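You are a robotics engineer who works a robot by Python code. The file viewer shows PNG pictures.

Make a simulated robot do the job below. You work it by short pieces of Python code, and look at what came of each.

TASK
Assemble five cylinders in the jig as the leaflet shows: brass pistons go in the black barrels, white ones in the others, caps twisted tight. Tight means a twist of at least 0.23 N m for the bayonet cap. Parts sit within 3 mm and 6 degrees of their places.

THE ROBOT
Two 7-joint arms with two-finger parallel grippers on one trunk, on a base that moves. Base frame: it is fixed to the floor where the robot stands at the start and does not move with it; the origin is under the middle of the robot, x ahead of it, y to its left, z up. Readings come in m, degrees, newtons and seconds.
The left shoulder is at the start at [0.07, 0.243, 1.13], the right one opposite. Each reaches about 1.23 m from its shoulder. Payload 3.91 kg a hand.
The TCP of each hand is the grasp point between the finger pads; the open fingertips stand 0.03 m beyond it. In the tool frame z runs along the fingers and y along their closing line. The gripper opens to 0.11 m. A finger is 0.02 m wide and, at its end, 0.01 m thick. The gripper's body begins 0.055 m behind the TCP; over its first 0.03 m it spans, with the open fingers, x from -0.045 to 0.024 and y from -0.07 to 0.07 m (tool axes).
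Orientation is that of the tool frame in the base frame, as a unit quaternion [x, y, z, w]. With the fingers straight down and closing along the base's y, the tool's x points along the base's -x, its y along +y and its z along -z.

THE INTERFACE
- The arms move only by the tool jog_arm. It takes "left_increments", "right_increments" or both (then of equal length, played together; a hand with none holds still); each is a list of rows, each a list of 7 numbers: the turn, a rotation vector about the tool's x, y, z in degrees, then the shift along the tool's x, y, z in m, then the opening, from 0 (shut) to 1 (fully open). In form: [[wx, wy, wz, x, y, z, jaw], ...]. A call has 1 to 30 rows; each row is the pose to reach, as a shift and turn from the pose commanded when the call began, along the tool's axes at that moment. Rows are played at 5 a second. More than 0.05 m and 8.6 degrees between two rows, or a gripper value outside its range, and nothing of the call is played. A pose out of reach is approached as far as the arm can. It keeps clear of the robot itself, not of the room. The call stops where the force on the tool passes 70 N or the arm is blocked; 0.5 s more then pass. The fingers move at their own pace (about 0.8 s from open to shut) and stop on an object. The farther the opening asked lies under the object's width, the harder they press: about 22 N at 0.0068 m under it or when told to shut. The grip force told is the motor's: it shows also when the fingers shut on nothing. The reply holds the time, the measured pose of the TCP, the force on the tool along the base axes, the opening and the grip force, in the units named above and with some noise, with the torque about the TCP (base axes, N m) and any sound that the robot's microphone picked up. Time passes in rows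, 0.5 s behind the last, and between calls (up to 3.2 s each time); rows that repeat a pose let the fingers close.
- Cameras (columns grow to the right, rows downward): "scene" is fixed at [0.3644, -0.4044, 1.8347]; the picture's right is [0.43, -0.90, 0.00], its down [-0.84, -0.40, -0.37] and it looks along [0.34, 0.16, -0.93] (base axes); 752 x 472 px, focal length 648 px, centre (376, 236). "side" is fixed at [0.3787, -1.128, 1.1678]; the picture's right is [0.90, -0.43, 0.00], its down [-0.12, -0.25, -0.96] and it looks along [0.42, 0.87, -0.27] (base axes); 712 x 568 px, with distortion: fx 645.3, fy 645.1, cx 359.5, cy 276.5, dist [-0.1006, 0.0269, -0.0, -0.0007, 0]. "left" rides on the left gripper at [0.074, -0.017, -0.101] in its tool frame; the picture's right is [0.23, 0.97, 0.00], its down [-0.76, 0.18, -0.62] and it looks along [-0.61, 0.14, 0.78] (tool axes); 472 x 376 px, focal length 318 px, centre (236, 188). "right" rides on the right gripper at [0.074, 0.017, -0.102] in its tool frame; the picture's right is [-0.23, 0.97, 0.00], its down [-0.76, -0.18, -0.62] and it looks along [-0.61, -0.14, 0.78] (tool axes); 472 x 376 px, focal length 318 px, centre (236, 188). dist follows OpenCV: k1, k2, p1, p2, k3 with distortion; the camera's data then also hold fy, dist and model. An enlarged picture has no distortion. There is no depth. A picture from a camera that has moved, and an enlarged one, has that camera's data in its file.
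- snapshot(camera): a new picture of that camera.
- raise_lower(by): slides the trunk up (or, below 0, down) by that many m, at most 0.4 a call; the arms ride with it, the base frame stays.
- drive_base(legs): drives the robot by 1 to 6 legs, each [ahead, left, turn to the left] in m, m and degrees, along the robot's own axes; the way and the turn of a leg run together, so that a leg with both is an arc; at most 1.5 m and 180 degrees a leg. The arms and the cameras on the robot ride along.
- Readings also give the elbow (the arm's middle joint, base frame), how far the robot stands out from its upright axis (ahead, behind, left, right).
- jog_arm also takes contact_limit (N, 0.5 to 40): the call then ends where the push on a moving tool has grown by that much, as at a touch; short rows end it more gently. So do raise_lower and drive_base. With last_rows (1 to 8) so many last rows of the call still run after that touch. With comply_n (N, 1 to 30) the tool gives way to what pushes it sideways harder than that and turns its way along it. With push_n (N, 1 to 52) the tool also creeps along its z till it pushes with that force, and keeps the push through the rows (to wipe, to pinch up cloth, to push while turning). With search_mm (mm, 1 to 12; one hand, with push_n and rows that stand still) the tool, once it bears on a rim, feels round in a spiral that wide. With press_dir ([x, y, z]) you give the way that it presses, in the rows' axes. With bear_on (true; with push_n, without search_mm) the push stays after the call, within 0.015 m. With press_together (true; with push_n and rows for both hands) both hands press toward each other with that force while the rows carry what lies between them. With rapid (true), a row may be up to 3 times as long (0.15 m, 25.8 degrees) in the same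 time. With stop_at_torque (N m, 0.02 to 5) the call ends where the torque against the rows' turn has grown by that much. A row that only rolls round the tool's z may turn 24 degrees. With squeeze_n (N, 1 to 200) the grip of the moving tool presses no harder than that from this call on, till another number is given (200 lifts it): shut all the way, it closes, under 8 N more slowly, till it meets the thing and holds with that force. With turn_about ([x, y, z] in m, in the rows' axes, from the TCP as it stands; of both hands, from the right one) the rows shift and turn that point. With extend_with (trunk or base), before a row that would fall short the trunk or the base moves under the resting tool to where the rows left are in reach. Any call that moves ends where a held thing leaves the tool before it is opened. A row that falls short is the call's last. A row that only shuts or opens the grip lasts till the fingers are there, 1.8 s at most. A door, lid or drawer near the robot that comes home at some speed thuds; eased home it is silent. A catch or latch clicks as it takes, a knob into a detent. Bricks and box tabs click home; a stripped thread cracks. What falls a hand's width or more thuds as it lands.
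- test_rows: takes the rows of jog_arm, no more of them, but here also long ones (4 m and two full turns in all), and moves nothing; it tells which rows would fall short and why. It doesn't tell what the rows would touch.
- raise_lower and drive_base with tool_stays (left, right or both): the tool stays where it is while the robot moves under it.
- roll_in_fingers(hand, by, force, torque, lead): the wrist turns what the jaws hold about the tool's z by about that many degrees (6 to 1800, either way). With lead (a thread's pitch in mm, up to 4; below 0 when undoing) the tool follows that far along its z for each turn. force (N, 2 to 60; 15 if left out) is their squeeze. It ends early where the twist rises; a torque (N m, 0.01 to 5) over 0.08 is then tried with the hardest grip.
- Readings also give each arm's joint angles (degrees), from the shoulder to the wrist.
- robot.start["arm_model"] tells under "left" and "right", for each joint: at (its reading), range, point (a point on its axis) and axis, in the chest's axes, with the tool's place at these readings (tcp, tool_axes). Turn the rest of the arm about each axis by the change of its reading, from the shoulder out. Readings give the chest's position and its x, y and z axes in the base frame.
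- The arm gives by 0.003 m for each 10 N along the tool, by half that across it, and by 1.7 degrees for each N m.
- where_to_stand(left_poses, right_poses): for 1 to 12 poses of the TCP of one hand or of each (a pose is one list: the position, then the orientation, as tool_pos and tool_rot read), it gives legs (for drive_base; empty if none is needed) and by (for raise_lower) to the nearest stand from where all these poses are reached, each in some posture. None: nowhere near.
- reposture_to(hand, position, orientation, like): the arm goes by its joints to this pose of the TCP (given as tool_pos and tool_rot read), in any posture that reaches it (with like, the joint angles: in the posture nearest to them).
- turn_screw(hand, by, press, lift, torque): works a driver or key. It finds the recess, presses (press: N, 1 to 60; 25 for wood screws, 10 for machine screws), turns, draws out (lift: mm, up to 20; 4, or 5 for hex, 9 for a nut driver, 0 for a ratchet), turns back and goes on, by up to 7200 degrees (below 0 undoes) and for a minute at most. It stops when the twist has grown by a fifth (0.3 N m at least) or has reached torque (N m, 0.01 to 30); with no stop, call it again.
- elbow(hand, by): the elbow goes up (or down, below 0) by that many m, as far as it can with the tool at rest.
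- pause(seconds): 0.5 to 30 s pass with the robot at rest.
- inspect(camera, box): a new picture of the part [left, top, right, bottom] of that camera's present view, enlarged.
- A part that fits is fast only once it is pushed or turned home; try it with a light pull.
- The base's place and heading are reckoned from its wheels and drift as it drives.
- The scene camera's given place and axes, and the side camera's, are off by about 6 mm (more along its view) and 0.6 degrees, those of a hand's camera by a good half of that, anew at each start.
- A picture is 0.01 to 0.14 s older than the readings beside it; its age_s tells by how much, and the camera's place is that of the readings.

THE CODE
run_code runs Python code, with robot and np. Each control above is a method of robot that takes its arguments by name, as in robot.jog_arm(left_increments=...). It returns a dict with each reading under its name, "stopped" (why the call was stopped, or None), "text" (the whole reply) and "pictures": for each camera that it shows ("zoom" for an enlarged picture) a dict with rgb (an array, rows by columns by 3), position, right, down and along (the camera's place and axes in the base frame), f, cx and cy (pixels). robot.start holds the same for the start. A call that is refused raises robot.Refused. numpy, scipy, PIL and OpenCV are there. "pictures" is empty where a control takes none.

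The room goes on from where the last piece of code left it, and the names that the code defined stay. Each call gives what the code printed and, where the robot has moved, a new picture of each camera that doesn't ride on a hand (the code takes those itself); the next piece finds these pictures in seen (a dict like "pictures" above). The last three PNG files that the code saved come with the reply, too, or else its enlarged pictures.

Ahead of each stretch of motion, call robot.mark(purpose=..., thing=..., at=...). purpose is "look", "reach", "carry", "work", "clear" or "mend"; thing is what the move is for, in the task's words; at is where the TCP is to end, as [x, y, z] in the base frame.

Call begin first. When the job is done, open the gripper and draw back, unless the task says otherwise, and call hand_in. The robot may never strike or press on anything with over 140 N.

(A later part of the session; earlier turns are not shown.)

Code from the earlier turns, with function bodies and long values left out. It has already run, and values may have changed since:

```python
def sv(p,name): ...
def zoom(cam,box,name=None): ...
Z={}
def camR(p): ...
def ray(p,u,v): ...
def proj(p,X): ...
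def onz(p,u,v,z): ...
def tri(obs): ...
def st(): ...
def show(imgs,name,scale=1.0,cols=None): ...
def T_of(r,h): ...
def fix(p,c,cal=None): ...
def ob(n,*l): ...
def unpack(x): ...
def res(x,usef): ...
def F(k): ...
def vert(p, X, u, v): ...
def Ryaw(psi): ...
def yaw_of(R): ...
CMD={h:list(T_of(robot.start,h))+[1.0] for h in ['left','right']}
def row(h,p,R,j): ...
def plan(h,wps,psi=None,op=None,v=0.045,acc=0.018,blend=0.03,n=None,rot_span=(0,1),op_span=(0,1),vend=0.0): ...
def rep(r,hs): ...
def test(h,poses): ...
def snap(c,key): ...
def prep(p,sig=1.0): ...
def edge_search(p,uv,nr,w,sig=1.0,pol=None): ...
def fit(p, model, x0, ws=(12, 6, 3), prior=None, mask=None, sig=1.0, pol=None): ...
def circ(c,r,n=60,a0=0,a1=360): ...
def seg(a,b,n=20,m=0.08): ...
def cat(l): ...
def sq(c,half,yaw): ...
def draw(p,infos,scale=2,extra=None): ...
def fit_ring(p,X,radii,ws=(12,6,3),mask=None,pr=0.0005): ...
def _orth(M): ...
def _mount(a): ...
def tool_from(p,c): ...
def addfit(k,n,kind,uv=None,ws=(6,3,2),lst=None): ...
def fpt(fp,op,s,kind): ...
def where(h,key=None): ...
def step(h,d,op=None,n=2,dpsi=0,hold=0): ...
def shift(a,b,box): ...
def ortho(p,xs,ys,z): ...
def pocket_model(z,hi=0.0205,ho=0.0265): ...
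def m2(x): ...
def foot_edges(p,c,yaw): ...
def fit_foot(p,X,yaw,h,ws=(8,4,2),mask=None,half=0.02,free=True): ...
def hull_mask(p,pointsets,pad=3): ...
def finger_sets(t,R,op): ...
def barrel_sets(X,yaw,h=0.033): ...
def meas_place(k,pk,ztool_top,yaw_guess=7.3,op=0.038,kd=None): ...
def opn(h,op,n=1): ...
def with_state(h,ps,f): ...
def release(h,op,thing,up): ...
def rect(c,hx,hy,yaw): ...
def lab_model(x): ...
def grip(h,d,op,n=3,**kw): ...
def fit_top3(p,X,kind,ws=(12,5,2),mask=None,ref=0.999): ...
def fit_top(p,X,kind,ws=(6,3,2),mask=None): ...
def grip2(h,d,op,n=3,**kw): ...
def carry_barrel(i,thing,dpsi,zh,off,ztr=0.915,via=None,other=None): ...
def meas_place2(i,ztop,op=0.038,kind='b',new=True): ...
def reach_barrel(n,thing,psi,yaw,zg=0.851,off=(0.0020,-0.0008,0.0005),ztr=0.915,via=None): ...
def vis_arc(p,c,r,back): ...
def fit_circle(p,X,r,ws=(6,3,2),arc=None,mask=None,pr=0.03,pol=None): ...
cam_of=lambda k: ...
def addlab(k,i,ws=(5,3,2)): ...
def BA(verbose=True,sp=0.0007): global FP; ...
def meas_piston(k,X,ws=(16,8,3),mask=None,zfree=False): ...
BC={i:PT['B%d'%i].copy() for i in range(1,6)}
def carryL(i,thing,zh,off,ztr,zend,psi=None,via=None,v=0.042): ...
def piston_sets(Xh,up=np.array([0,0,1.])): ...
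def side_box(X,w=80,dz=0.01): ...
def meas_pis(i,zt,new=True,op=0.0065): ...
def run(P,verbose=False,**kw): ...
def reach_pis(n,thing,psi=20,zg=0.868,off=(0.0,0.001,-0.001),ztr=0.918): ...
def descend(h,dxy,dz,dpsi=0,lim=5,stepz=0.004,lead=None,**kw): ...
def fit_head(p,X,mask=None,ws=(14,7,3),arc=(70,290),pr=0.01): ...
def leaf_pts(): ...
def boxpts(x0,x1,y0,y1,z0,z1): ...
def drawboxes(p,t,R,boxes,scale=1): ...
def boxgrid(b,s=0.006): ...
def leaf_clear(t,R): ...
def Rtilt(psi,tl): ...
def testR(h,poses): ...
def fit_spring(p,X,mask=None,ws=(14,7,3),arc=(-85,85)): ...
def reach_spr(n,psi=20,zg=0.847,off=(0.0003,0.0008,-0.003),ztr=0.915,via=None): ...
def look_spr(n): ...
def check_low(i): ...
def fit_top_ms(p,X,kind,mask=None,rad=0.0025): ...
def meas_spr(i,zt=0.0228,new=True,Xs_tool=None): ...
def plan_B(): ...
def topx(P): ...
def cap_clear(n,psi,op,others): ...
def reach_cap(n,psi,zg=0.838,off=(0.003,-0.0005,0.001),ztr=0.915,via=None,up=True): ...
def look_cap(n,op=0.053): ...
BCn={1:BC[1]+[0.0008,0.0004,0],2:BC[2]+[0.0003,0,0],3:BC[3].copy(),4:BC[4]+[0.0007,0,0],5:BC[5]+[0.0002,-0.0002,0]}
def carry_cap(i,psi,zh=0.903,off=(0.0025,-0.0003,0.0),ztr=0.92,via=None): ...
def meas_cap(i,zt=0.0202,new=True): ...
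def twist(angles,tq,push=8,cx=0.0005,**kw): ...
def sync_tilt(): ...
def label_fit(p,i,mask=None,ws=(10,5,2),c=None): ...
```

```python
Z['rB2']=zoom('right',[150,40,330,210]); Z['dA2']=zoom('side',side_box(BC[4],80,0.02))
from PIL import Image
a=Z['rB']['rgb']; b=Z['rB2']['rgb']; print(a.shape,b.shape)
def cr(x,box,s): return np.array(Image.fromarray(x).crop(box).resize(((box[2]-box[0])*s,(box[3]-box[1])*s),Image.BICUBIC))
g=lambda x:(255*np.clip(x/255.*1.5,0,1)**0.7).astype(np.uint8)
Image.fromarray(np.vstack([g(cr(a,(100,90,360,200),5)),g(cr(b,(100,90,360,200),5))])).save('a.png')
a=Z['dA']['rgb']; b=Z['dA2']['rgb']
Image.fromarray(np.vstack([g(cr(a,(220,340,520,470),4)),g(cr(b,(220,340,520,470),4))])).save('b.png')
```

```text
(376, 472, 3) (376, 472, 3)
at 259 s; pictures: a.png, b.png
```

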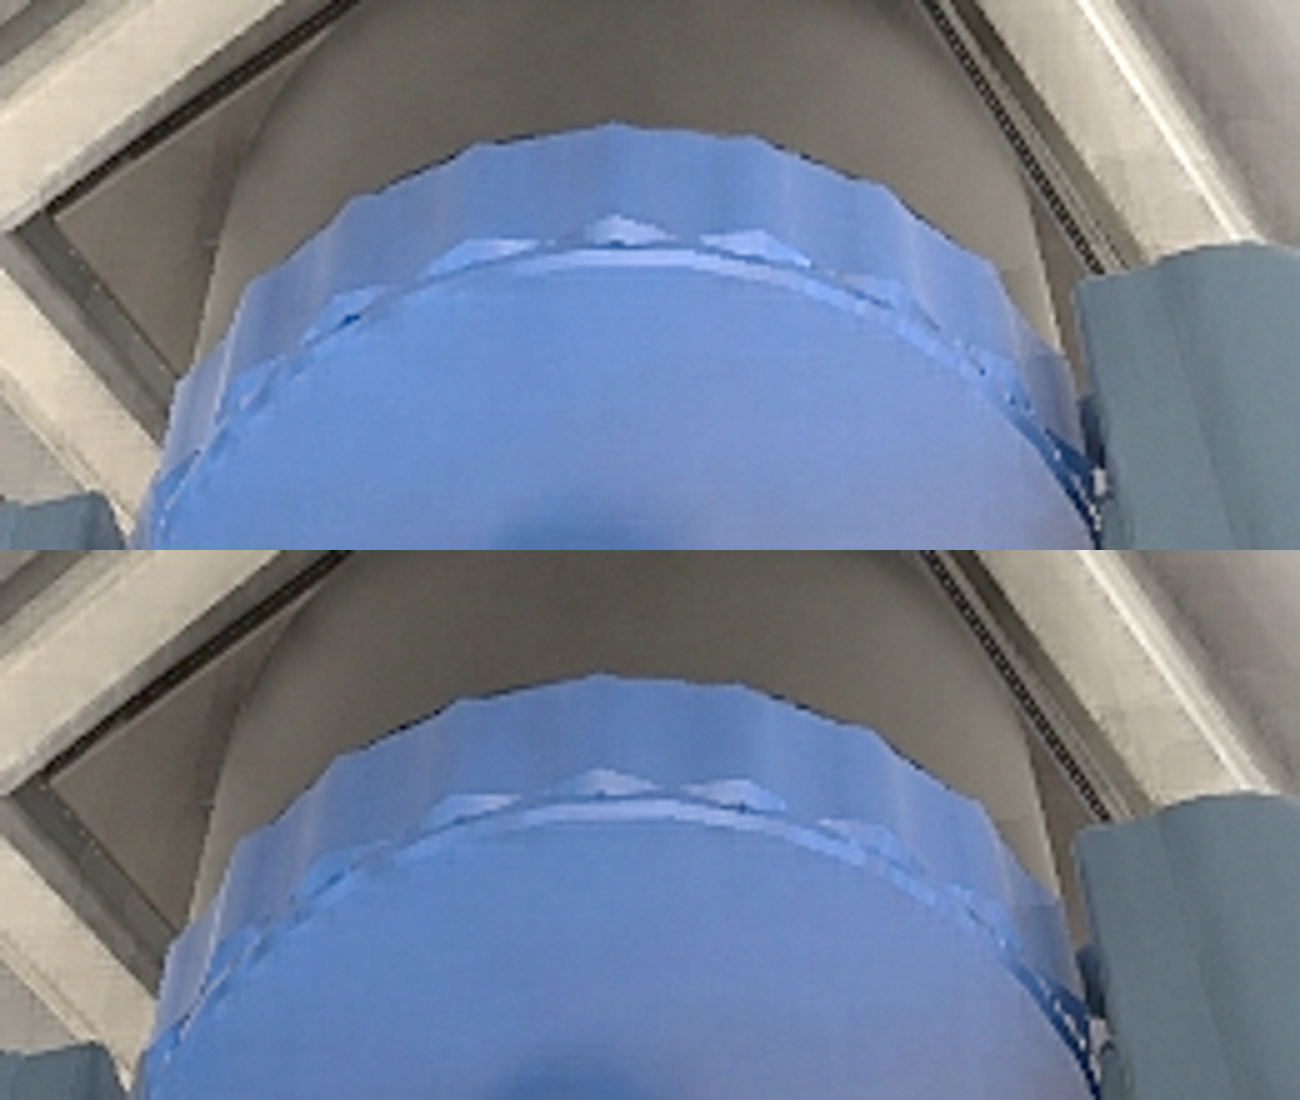

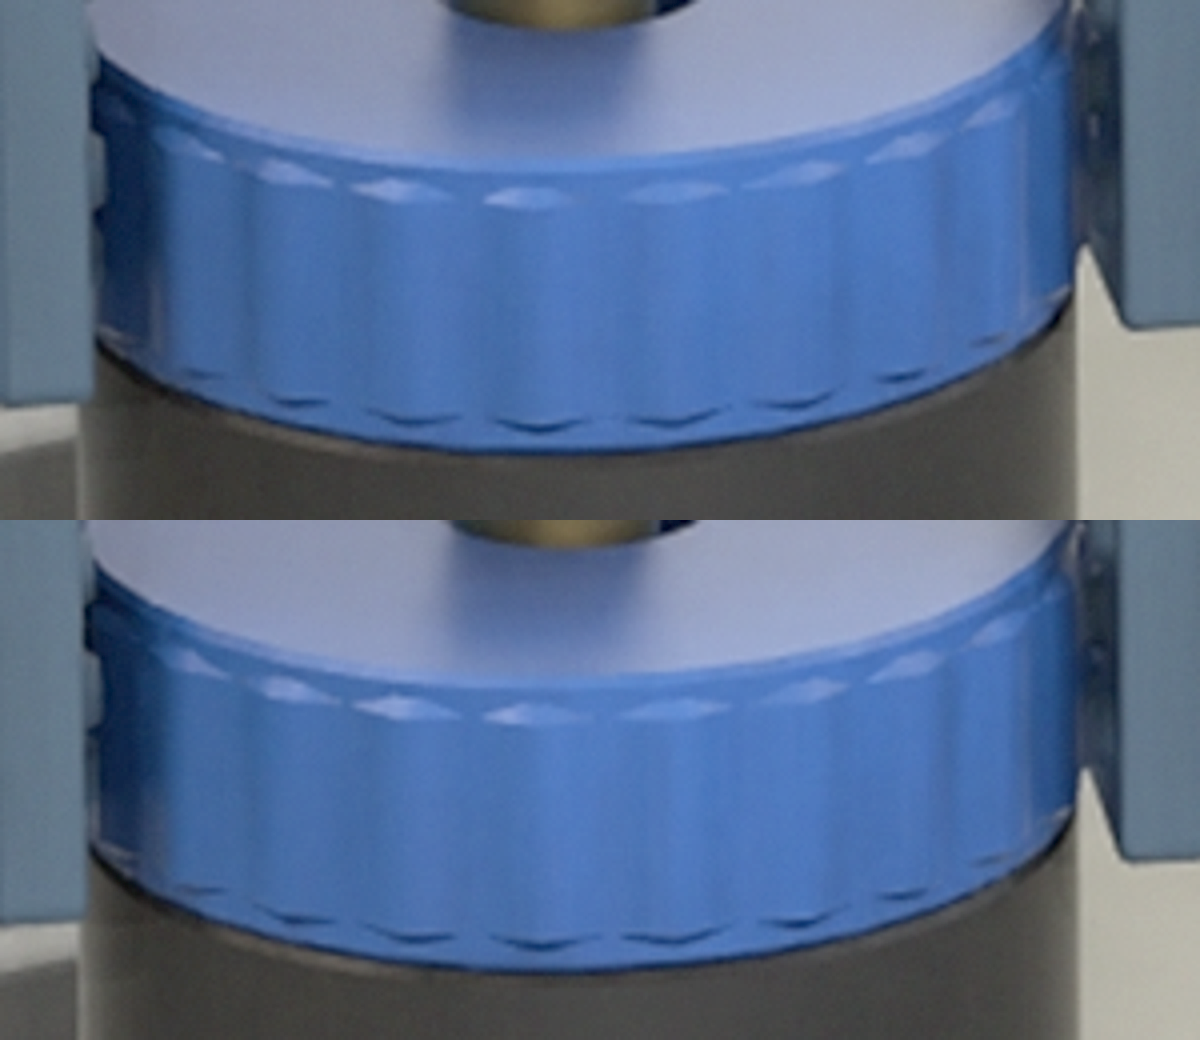

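```python
r=release('right',0.053,'cap',0.0)
ez=r['right_tool_pos'][2]-CMD['right'][0][2]; print('ez',ez)
dv=reach_cap('c1',5,zg=0.852,ztr=0.924,off=(0.002,-0.0005,0.001))
print(dv)
```

```text
right t 260.3 pos [ 0.7009 -0.3566  0.876 ] err mm [-1.7  2.5  2.8] yaw -107.15 rerr [0.14 0.39 0.65] F [-0.4, -0.6, -0.3] T [0.0, 0.01, -0.03] open 0.0533 grip 0.1 stop None
ez 0.0027999999999998026
right t 265.7 pos [ 0.7129 -0.6074  0.8505] err mm [-2.9  1.5 -2.5] yaw 5.04 rerr [ 0.35 -0.1   0.04] F [-1.0, -0.1, -0.8] T [-0.02, -0.03, 0.01] open 0.0533 grip 0.0 stop None
right cam-tool [ 0.7107 -0.6078  0.8493] cmd-t mm [ 5.14 -1.12  3.7 ] read-t [2.23 0.41 1.2 ] yaw 4.95 rerr [ 0.31 -0.04 -0.05]
[ 0.7126 -0.6083  0.8144] scale 1.0085 0.8490566037735849 in tool [-1.8648 -0.8203 34.9041] by scale [-1.6132 -0.7613 34.4361] world [  1.6997  -0.4345 -34.4376]
[ 0.0017 -0.0004 -0.0344]
at 266 s; pictures: scene, side, a.png
```

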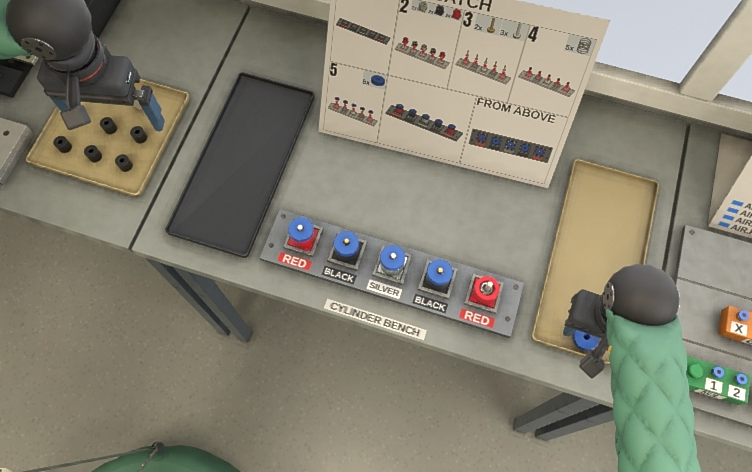

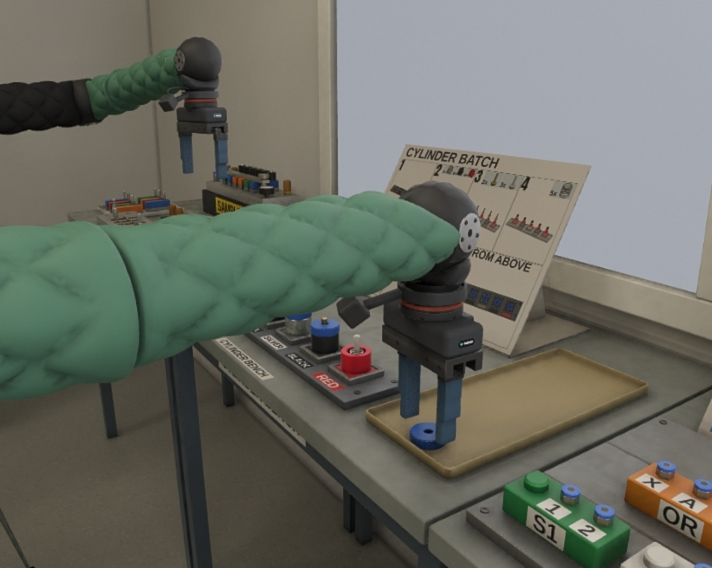

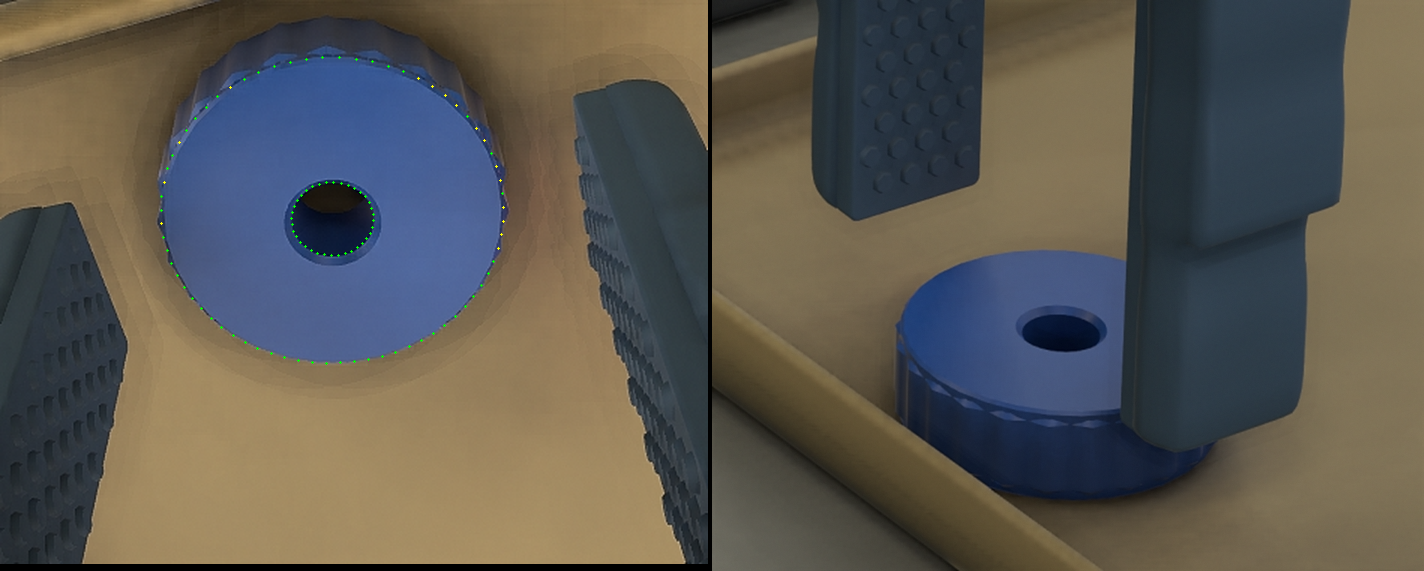

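```python
CMD['right'][0]=CMD['right'][0]+np.array([0,0,-0.0029])
p0,R,j=CMD['right']
d3=np.array([0.0012,-0.0004,-0.0143])
r=run({'right':[(p0+np.array(d),R,j) for d in ([0.0012,-0.0004,-0.008],d3)]+[(p0+d3,R,0.0)]*3})
if 0.036<r['right_opening']<0.041:
    r=carry_cap(5,-5,zh=0.904,off=(0.0025,-0.0016,0))
    M=meas_cap(5)
```

```text
right t 267.4 pos [ 0.7136 -0.6083  0.8372] err mm [-3.4  1.   1.4] yaw 5.04 rerr [ 0.   -0.11  0.04] F [0.1, -0.4, 0.1] T [-0.01, -0.01, 0.01] open 0.0383 grip 21.9 stop None
right t 270.0 pos [ 0.7096 -0.4329  0.9042] err mm [-3.5  4.3  0.2] yaw -4.59 rerr [-0.11  0.    0.41] F [0.4, -0.1, 1.1] T [-0.01, -0.01, -0.03] open 0.0383 grip 21.7 stop None
right cam-tool [ 0.7093 -0.4341  0.904 ] cmd-t mm [ 3.85 -3.11  0.  ] read-t [0.33 1.18 0.2 ] yaw -4.84 rerr [-0.23  0.08  0.16]
cap in tool [ 0.1727  0.2105 20.1993] scale 0.9805 0.8977272727272727
label: pocket [ 0.7097 -0.435 ] yaw 7.20 z 0.8111 1.0 62
barrel-cap: by label [  1.7536  -1.6728 -27.9066] by rim [ 1.7685 -1.3964] 0.864406779661017 59 rod offset [ 0.4 -0.7]
at 270 s; pictures: scene, side, a.png, b.png
```

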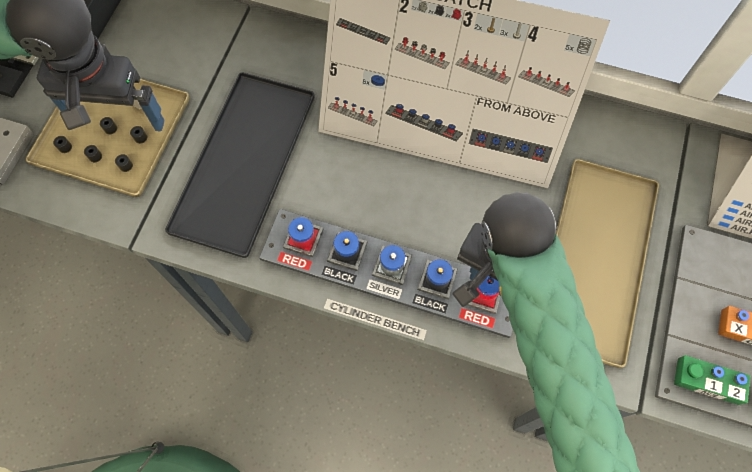

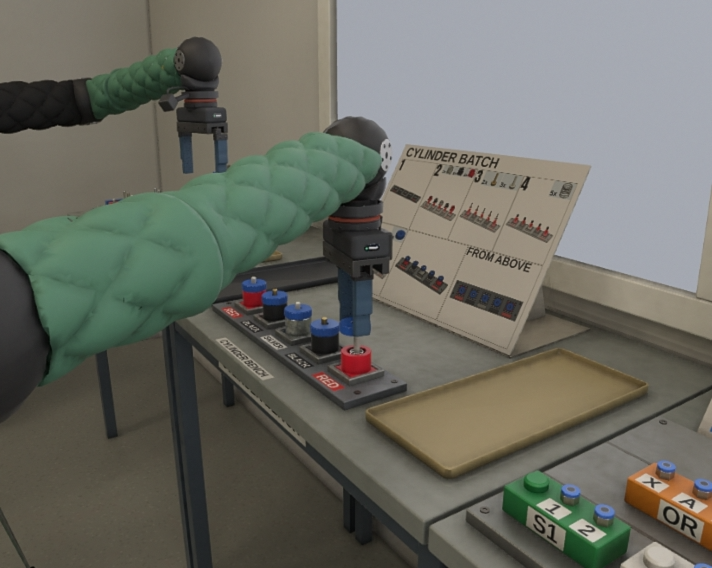

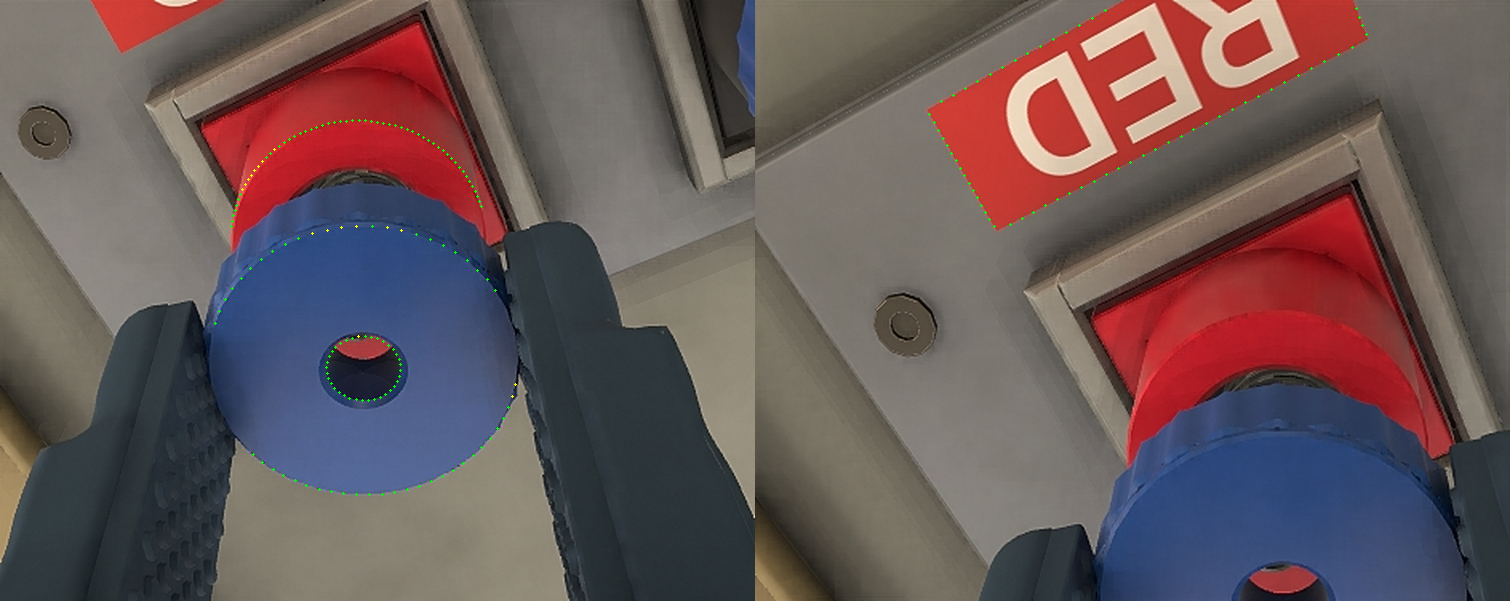

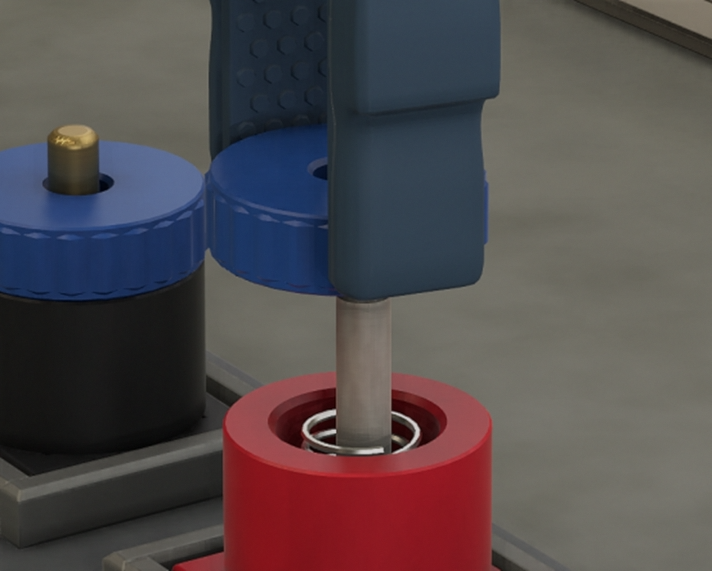

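```python
M=meas_cap(5,zt=0.0228,new=False)
```

```text
cap in tool [-1.3505 -0.1322 22.7992] scale 1.0011 0.9318181818181818
label: pocket [ 0.7097 -0.435 ] yaw 7.20 z 0.8111 1.0 62
barrel-cap: by label [  0.2681  -1.1927 -25.3067] by rim [ 0.2893 -0.9119] 0.8709677419354839 62 rod offset [ 0.4 -0.7]
at 270 s; pictures: a.png, b.png
```

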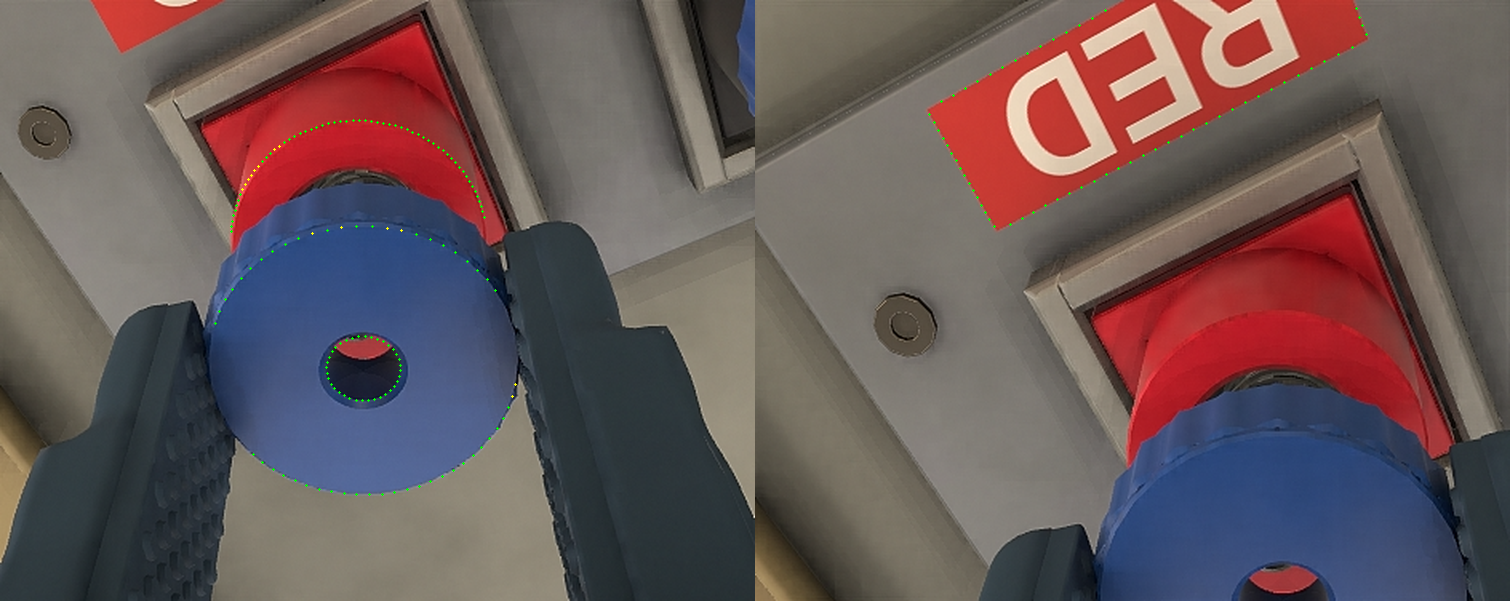

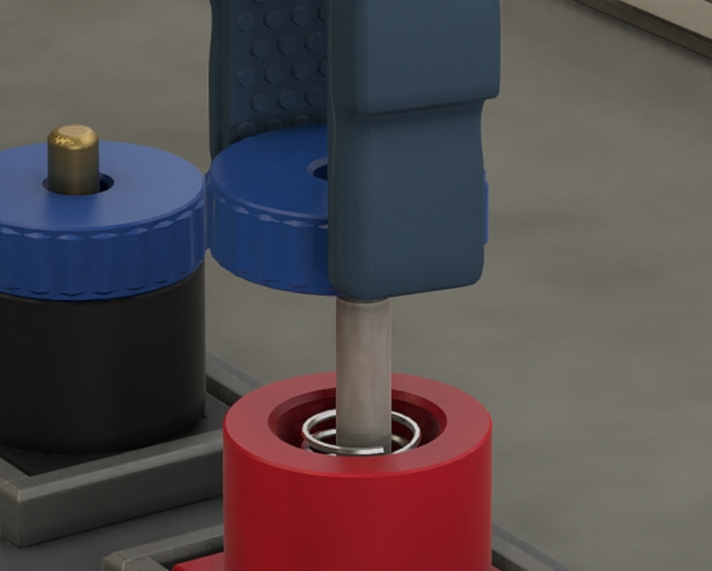

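```python
r=descend('right',[0.0001,-0.0006],-0.031,lim=7,stepz=0.004,lead=[-0.001])
M=meas_cap(5,zt=0.0228)
```

```text
right t 272.6 pos [ 0.7105 -0.4343  0.8799] err mm [-2.7  3.5  6.9] yaw -4.59 rerr [-0.12 -0.11  0.41] F [0.0, 0.9, 2.6] T [0.05, -0.03, 0.01] open 0.0383 grip 22.3 stop stopped in row 9 (right hand): the force on the tool changed by as much as was asked; the commanded pose now lies on the row's line, as far along as the tool got
went down mm 24.29999999999999
right cam-tool [ 0.7098 -0.4352  0.8781] cmd-t mm [ 3.44 -2.62  1.62] read-t [0.72 0.88 1.82] yaw -4.71 rerr [-0.14 -0.01  0.29]
cap in tool [-1.0779 -0.0012 22.8005] scale 1.0101 0.7619047619047619
label: pocket [ 0.7094 -0.4345] yaw 7.30 z 0.8104 1.0 67
barrel-cap: by label [-0.3145  0.2288 -0.0347] by rim [-0.3145  0.2288] 0.0 0 rod offset [ 0.4 -0.7]
at 273 s; pictures: scene, side, a.png, b.png
```

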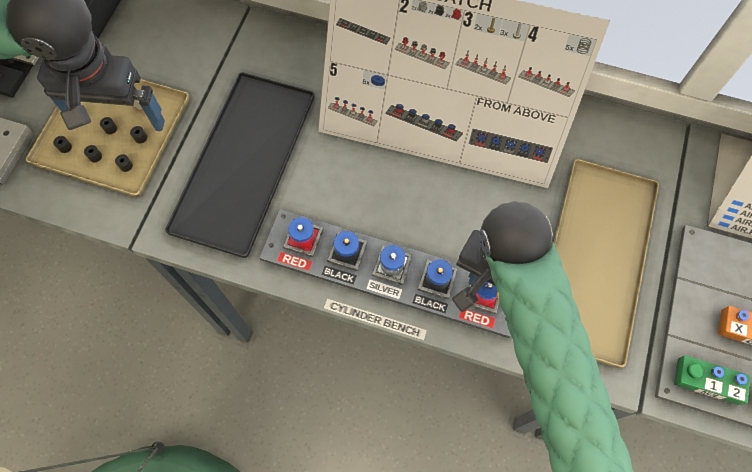

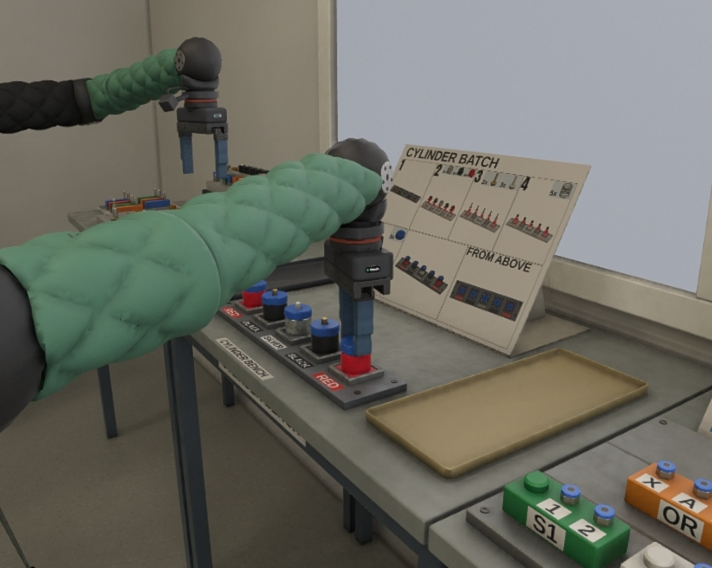

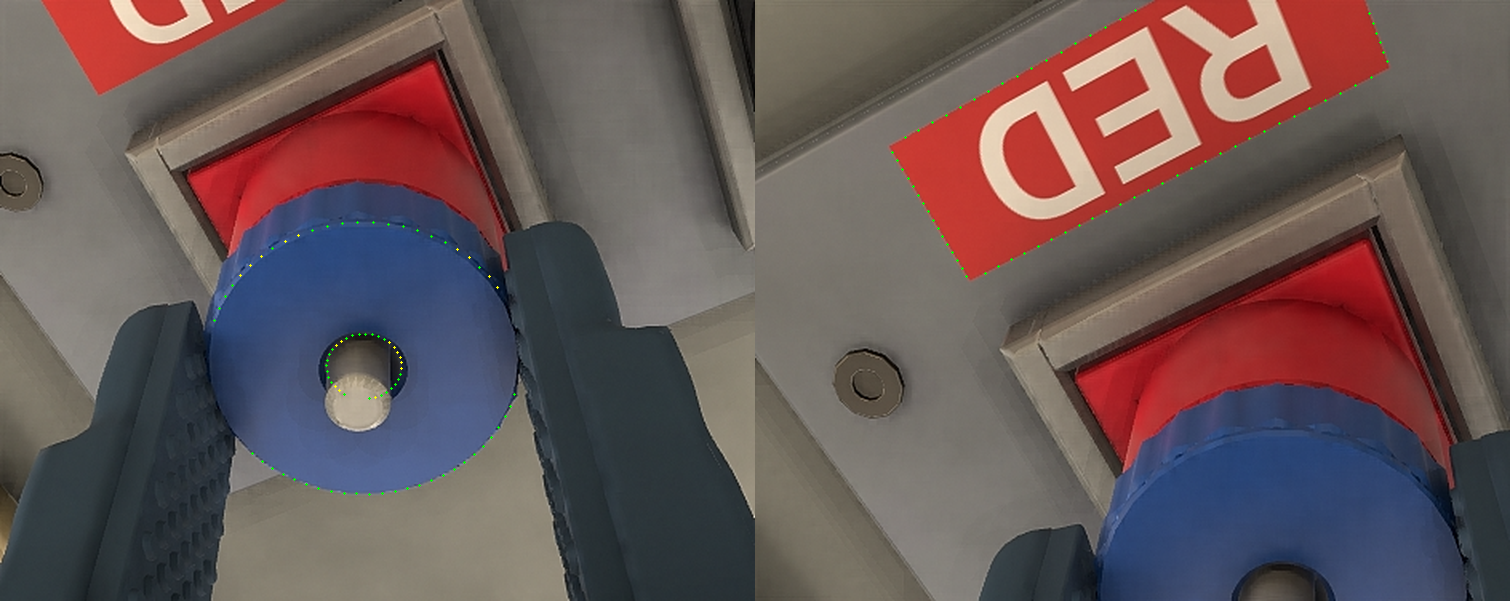

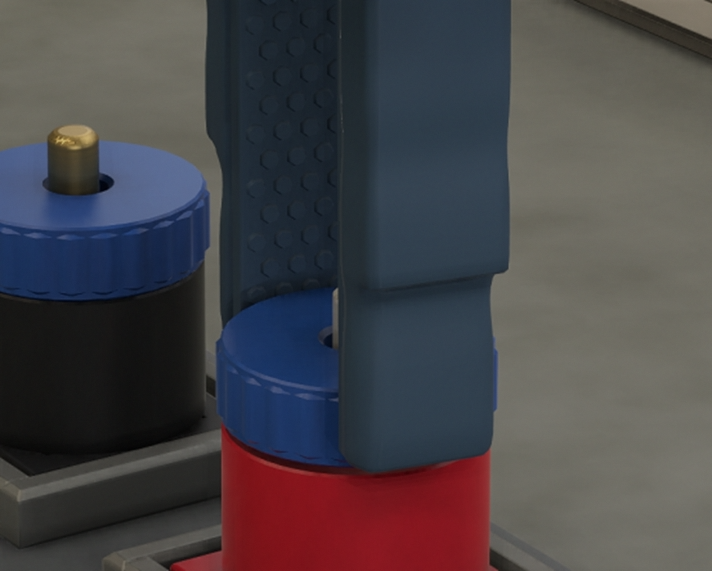

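```python
robot.mark(purpose='work',thing='cap',at=[float(BCn[5][0]),float(BCn[5][1]),0.877])
Z['rB0']=Z['rB']
r=twist([0,8,20,34,48,60,70,78,84,88,91,93.5,95.5,97,97],0.48,push=8,cx=-0.0011)
Z['rB']=zoom('right',[150,40,330,210]); Z['dA']=zoom('side',side_box(BC[5],80,0.02))
Image.fromarray(np.vstack([g(cr(Z['rB0']['rgb'],(100,90,360,200),5)),g(cr(Z['rB']['rgb'],(100,90,360,200),5))])).save('a.png'); sv(Z['dA'],'b.png')
```

```text
right t 277.1 pos [ 0.7111 -0.4347  0.8783] err mm [-3.4  2.1  0.2] yaw -101.36 rerr [-0.06  0.25  0.64] F [-3.6, -1.2, 5.9] T [-0.06, 0.05, 0.23] open 0.0376 grip 20.2 stop None
turned 96.8  dz -1.6
["right joints allow a turn about the tool's z of: [210.0, -130.0]"]
at 277 s; pictures: scene, side, a.png, b.png
```

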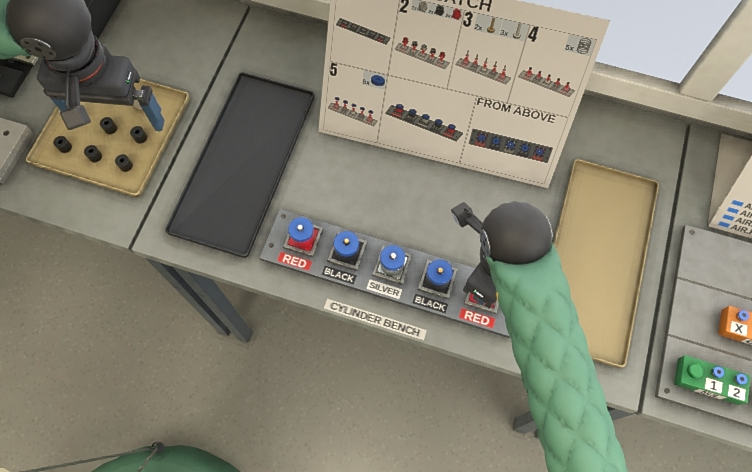

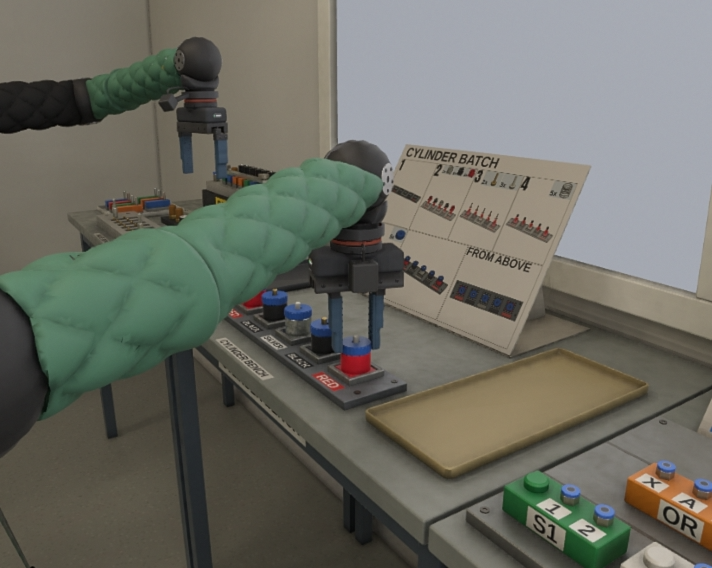

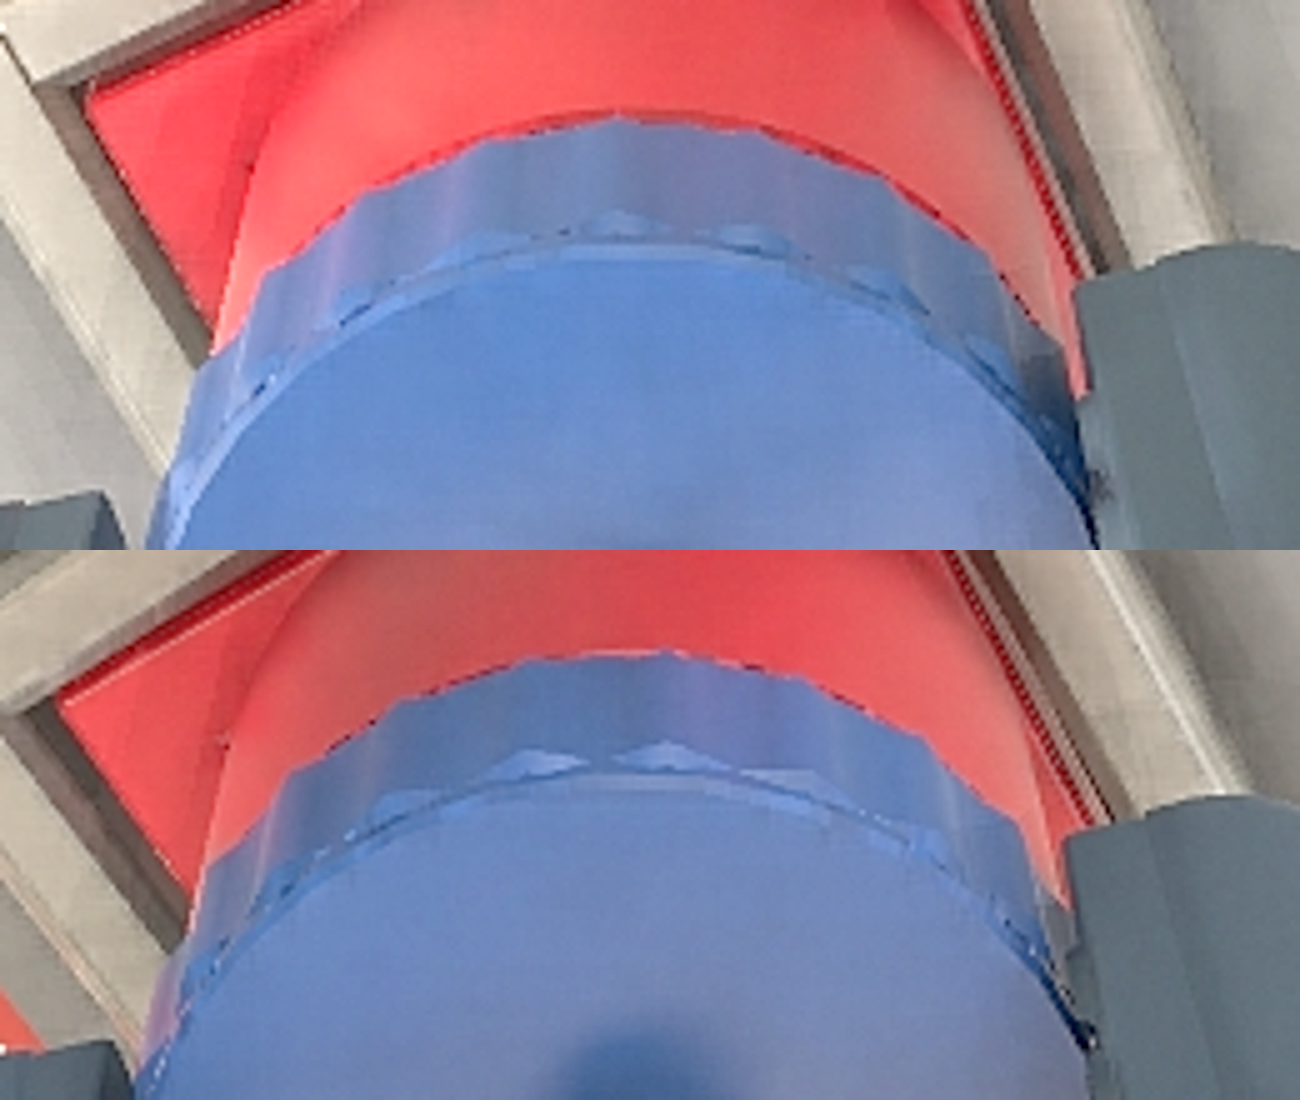

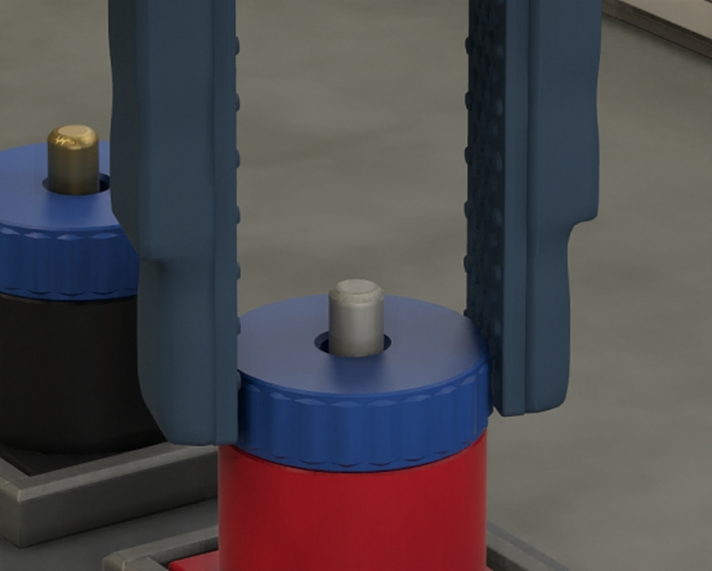

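```python
Z['rB0']=Z['rB']; Z['dA0']=Z['dA']
r=twist([2,3.5,4.5,4.5],0.48,push=None,cx=-0.0003)
Z['rB']=zoom('right',[150,40,330,210]); Z['dA']=zoom('side',side_box(BC[5],80,0.02))
Image.fromarray(np.vstack([g(cr(Z['rB0']['rgb'],(100,90,360,200),5)),g(cr(Z['rB']['rgb'],(100,90,360,200),5))])).save('a.png')
Image.fromarray(np.vstack([g(cr(Z['dA0']['rgb'],(205,360,505,490),4)),g(cr(Z['dA']['rgb'],(205,360,505,490),4))])).save('b.png')
```

```text
right t 278.0 pos [ 0.7111 -0.4348  0.8782] err mm [-3.5  2.   0.2] yaw -105.94 rerr [0.12 0.23 0.56] F [-7.0, 1.0, 6.7] T [0.06, 0.31, 0.27] open 0.0376 grip 20.4 stop None
turned 4.6  dz -0.1
["right joints allow a turn about the tool's z of: [210.0, -130.0]"]
at 278 s; pictures: scene, side, a.png, b.png
```

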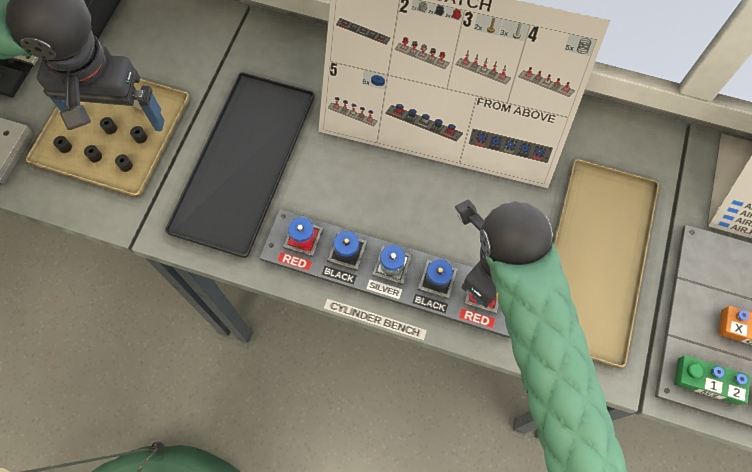

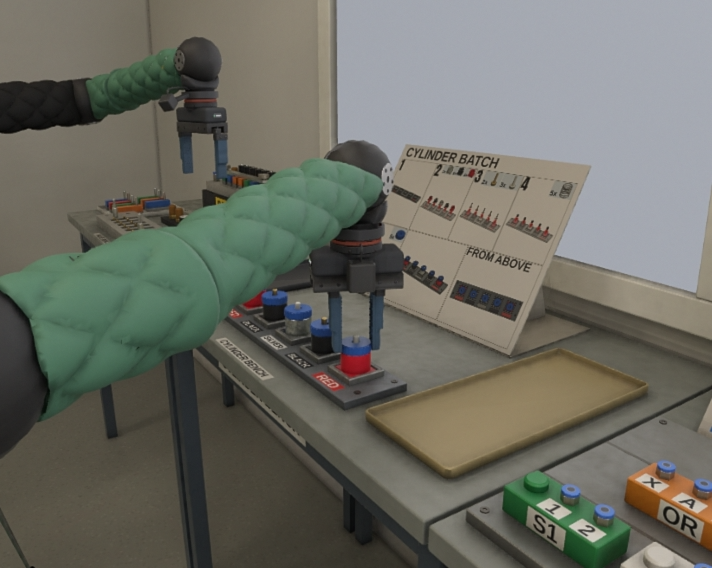

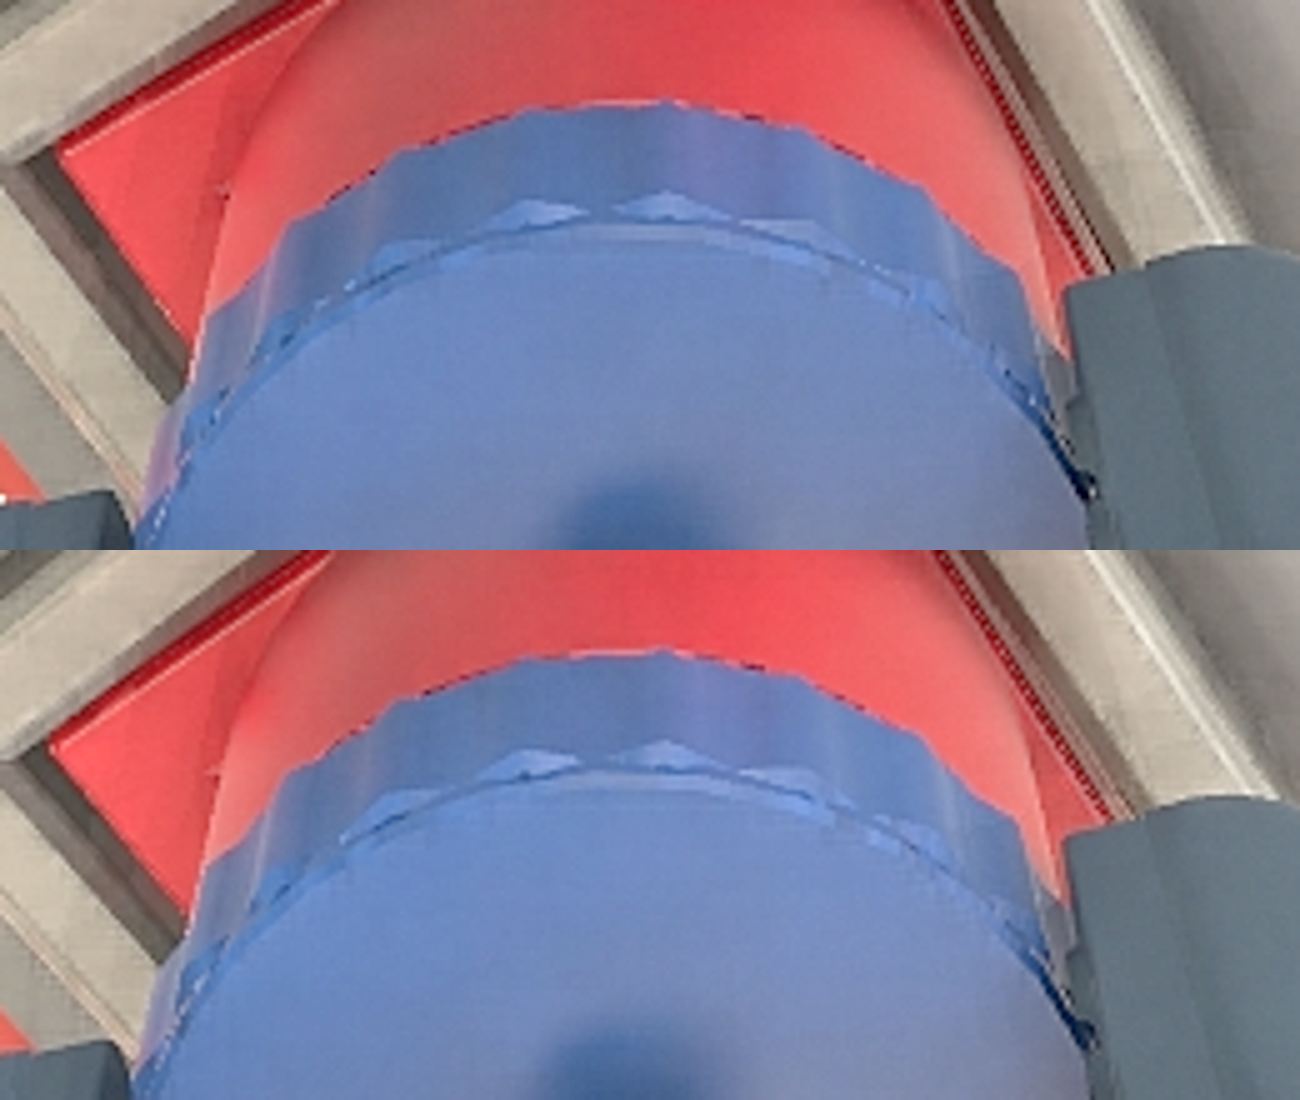

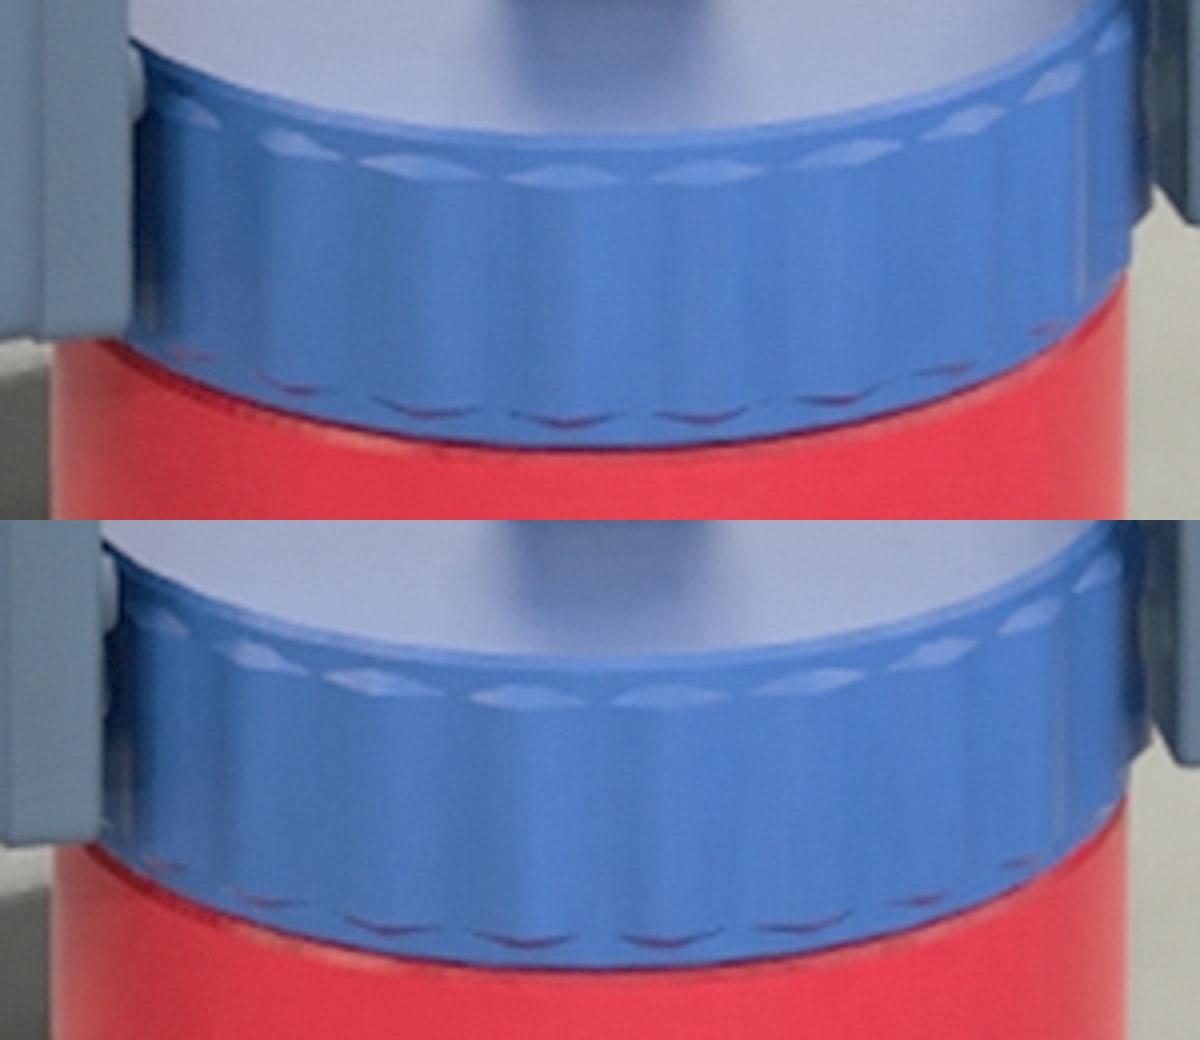

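```python
Z['rB0']=Z['rB']; Z['dA0']=Z['dA']
r=run({'right':step('right',[-0.0006,0,0],n=2,dpsi=-3,hold=1)},stop_at_torque=0.3)
Z['rB']=zoom('right',[150,40,330,210]); Z['dA']=zoom('side',side_box(BC[5],80,0.02))
Image.fromarray(np.vstack([g(cr(Z['rB0']['rgb'],(100,90,360,200),5)),g(cr(Z['rB']['rgb'],(100,90,360,200),5))])).save('a.png')
Image.fromarray(np.vstack([g(cr(Z['dA0']['rgb'],(205,360,505,490),4)),g(cr(Z['dA']['rgb'],(205,360,505,490),4))])).save('b.png')
```

```text
right t 279.1 pos [ 0.7109 -0.4347  0.8778] err mm [-3.1  2.1 -0.2] yaw -108.55 rerr [-0.03 -0.16  0.95] F [-2.9, 1.4, 9.2] T [0.02, 0.1, 0.48] open 0.0373 grip 19.6 stop None
at 279 s; pictures: scene, side, a.png, b.png
```

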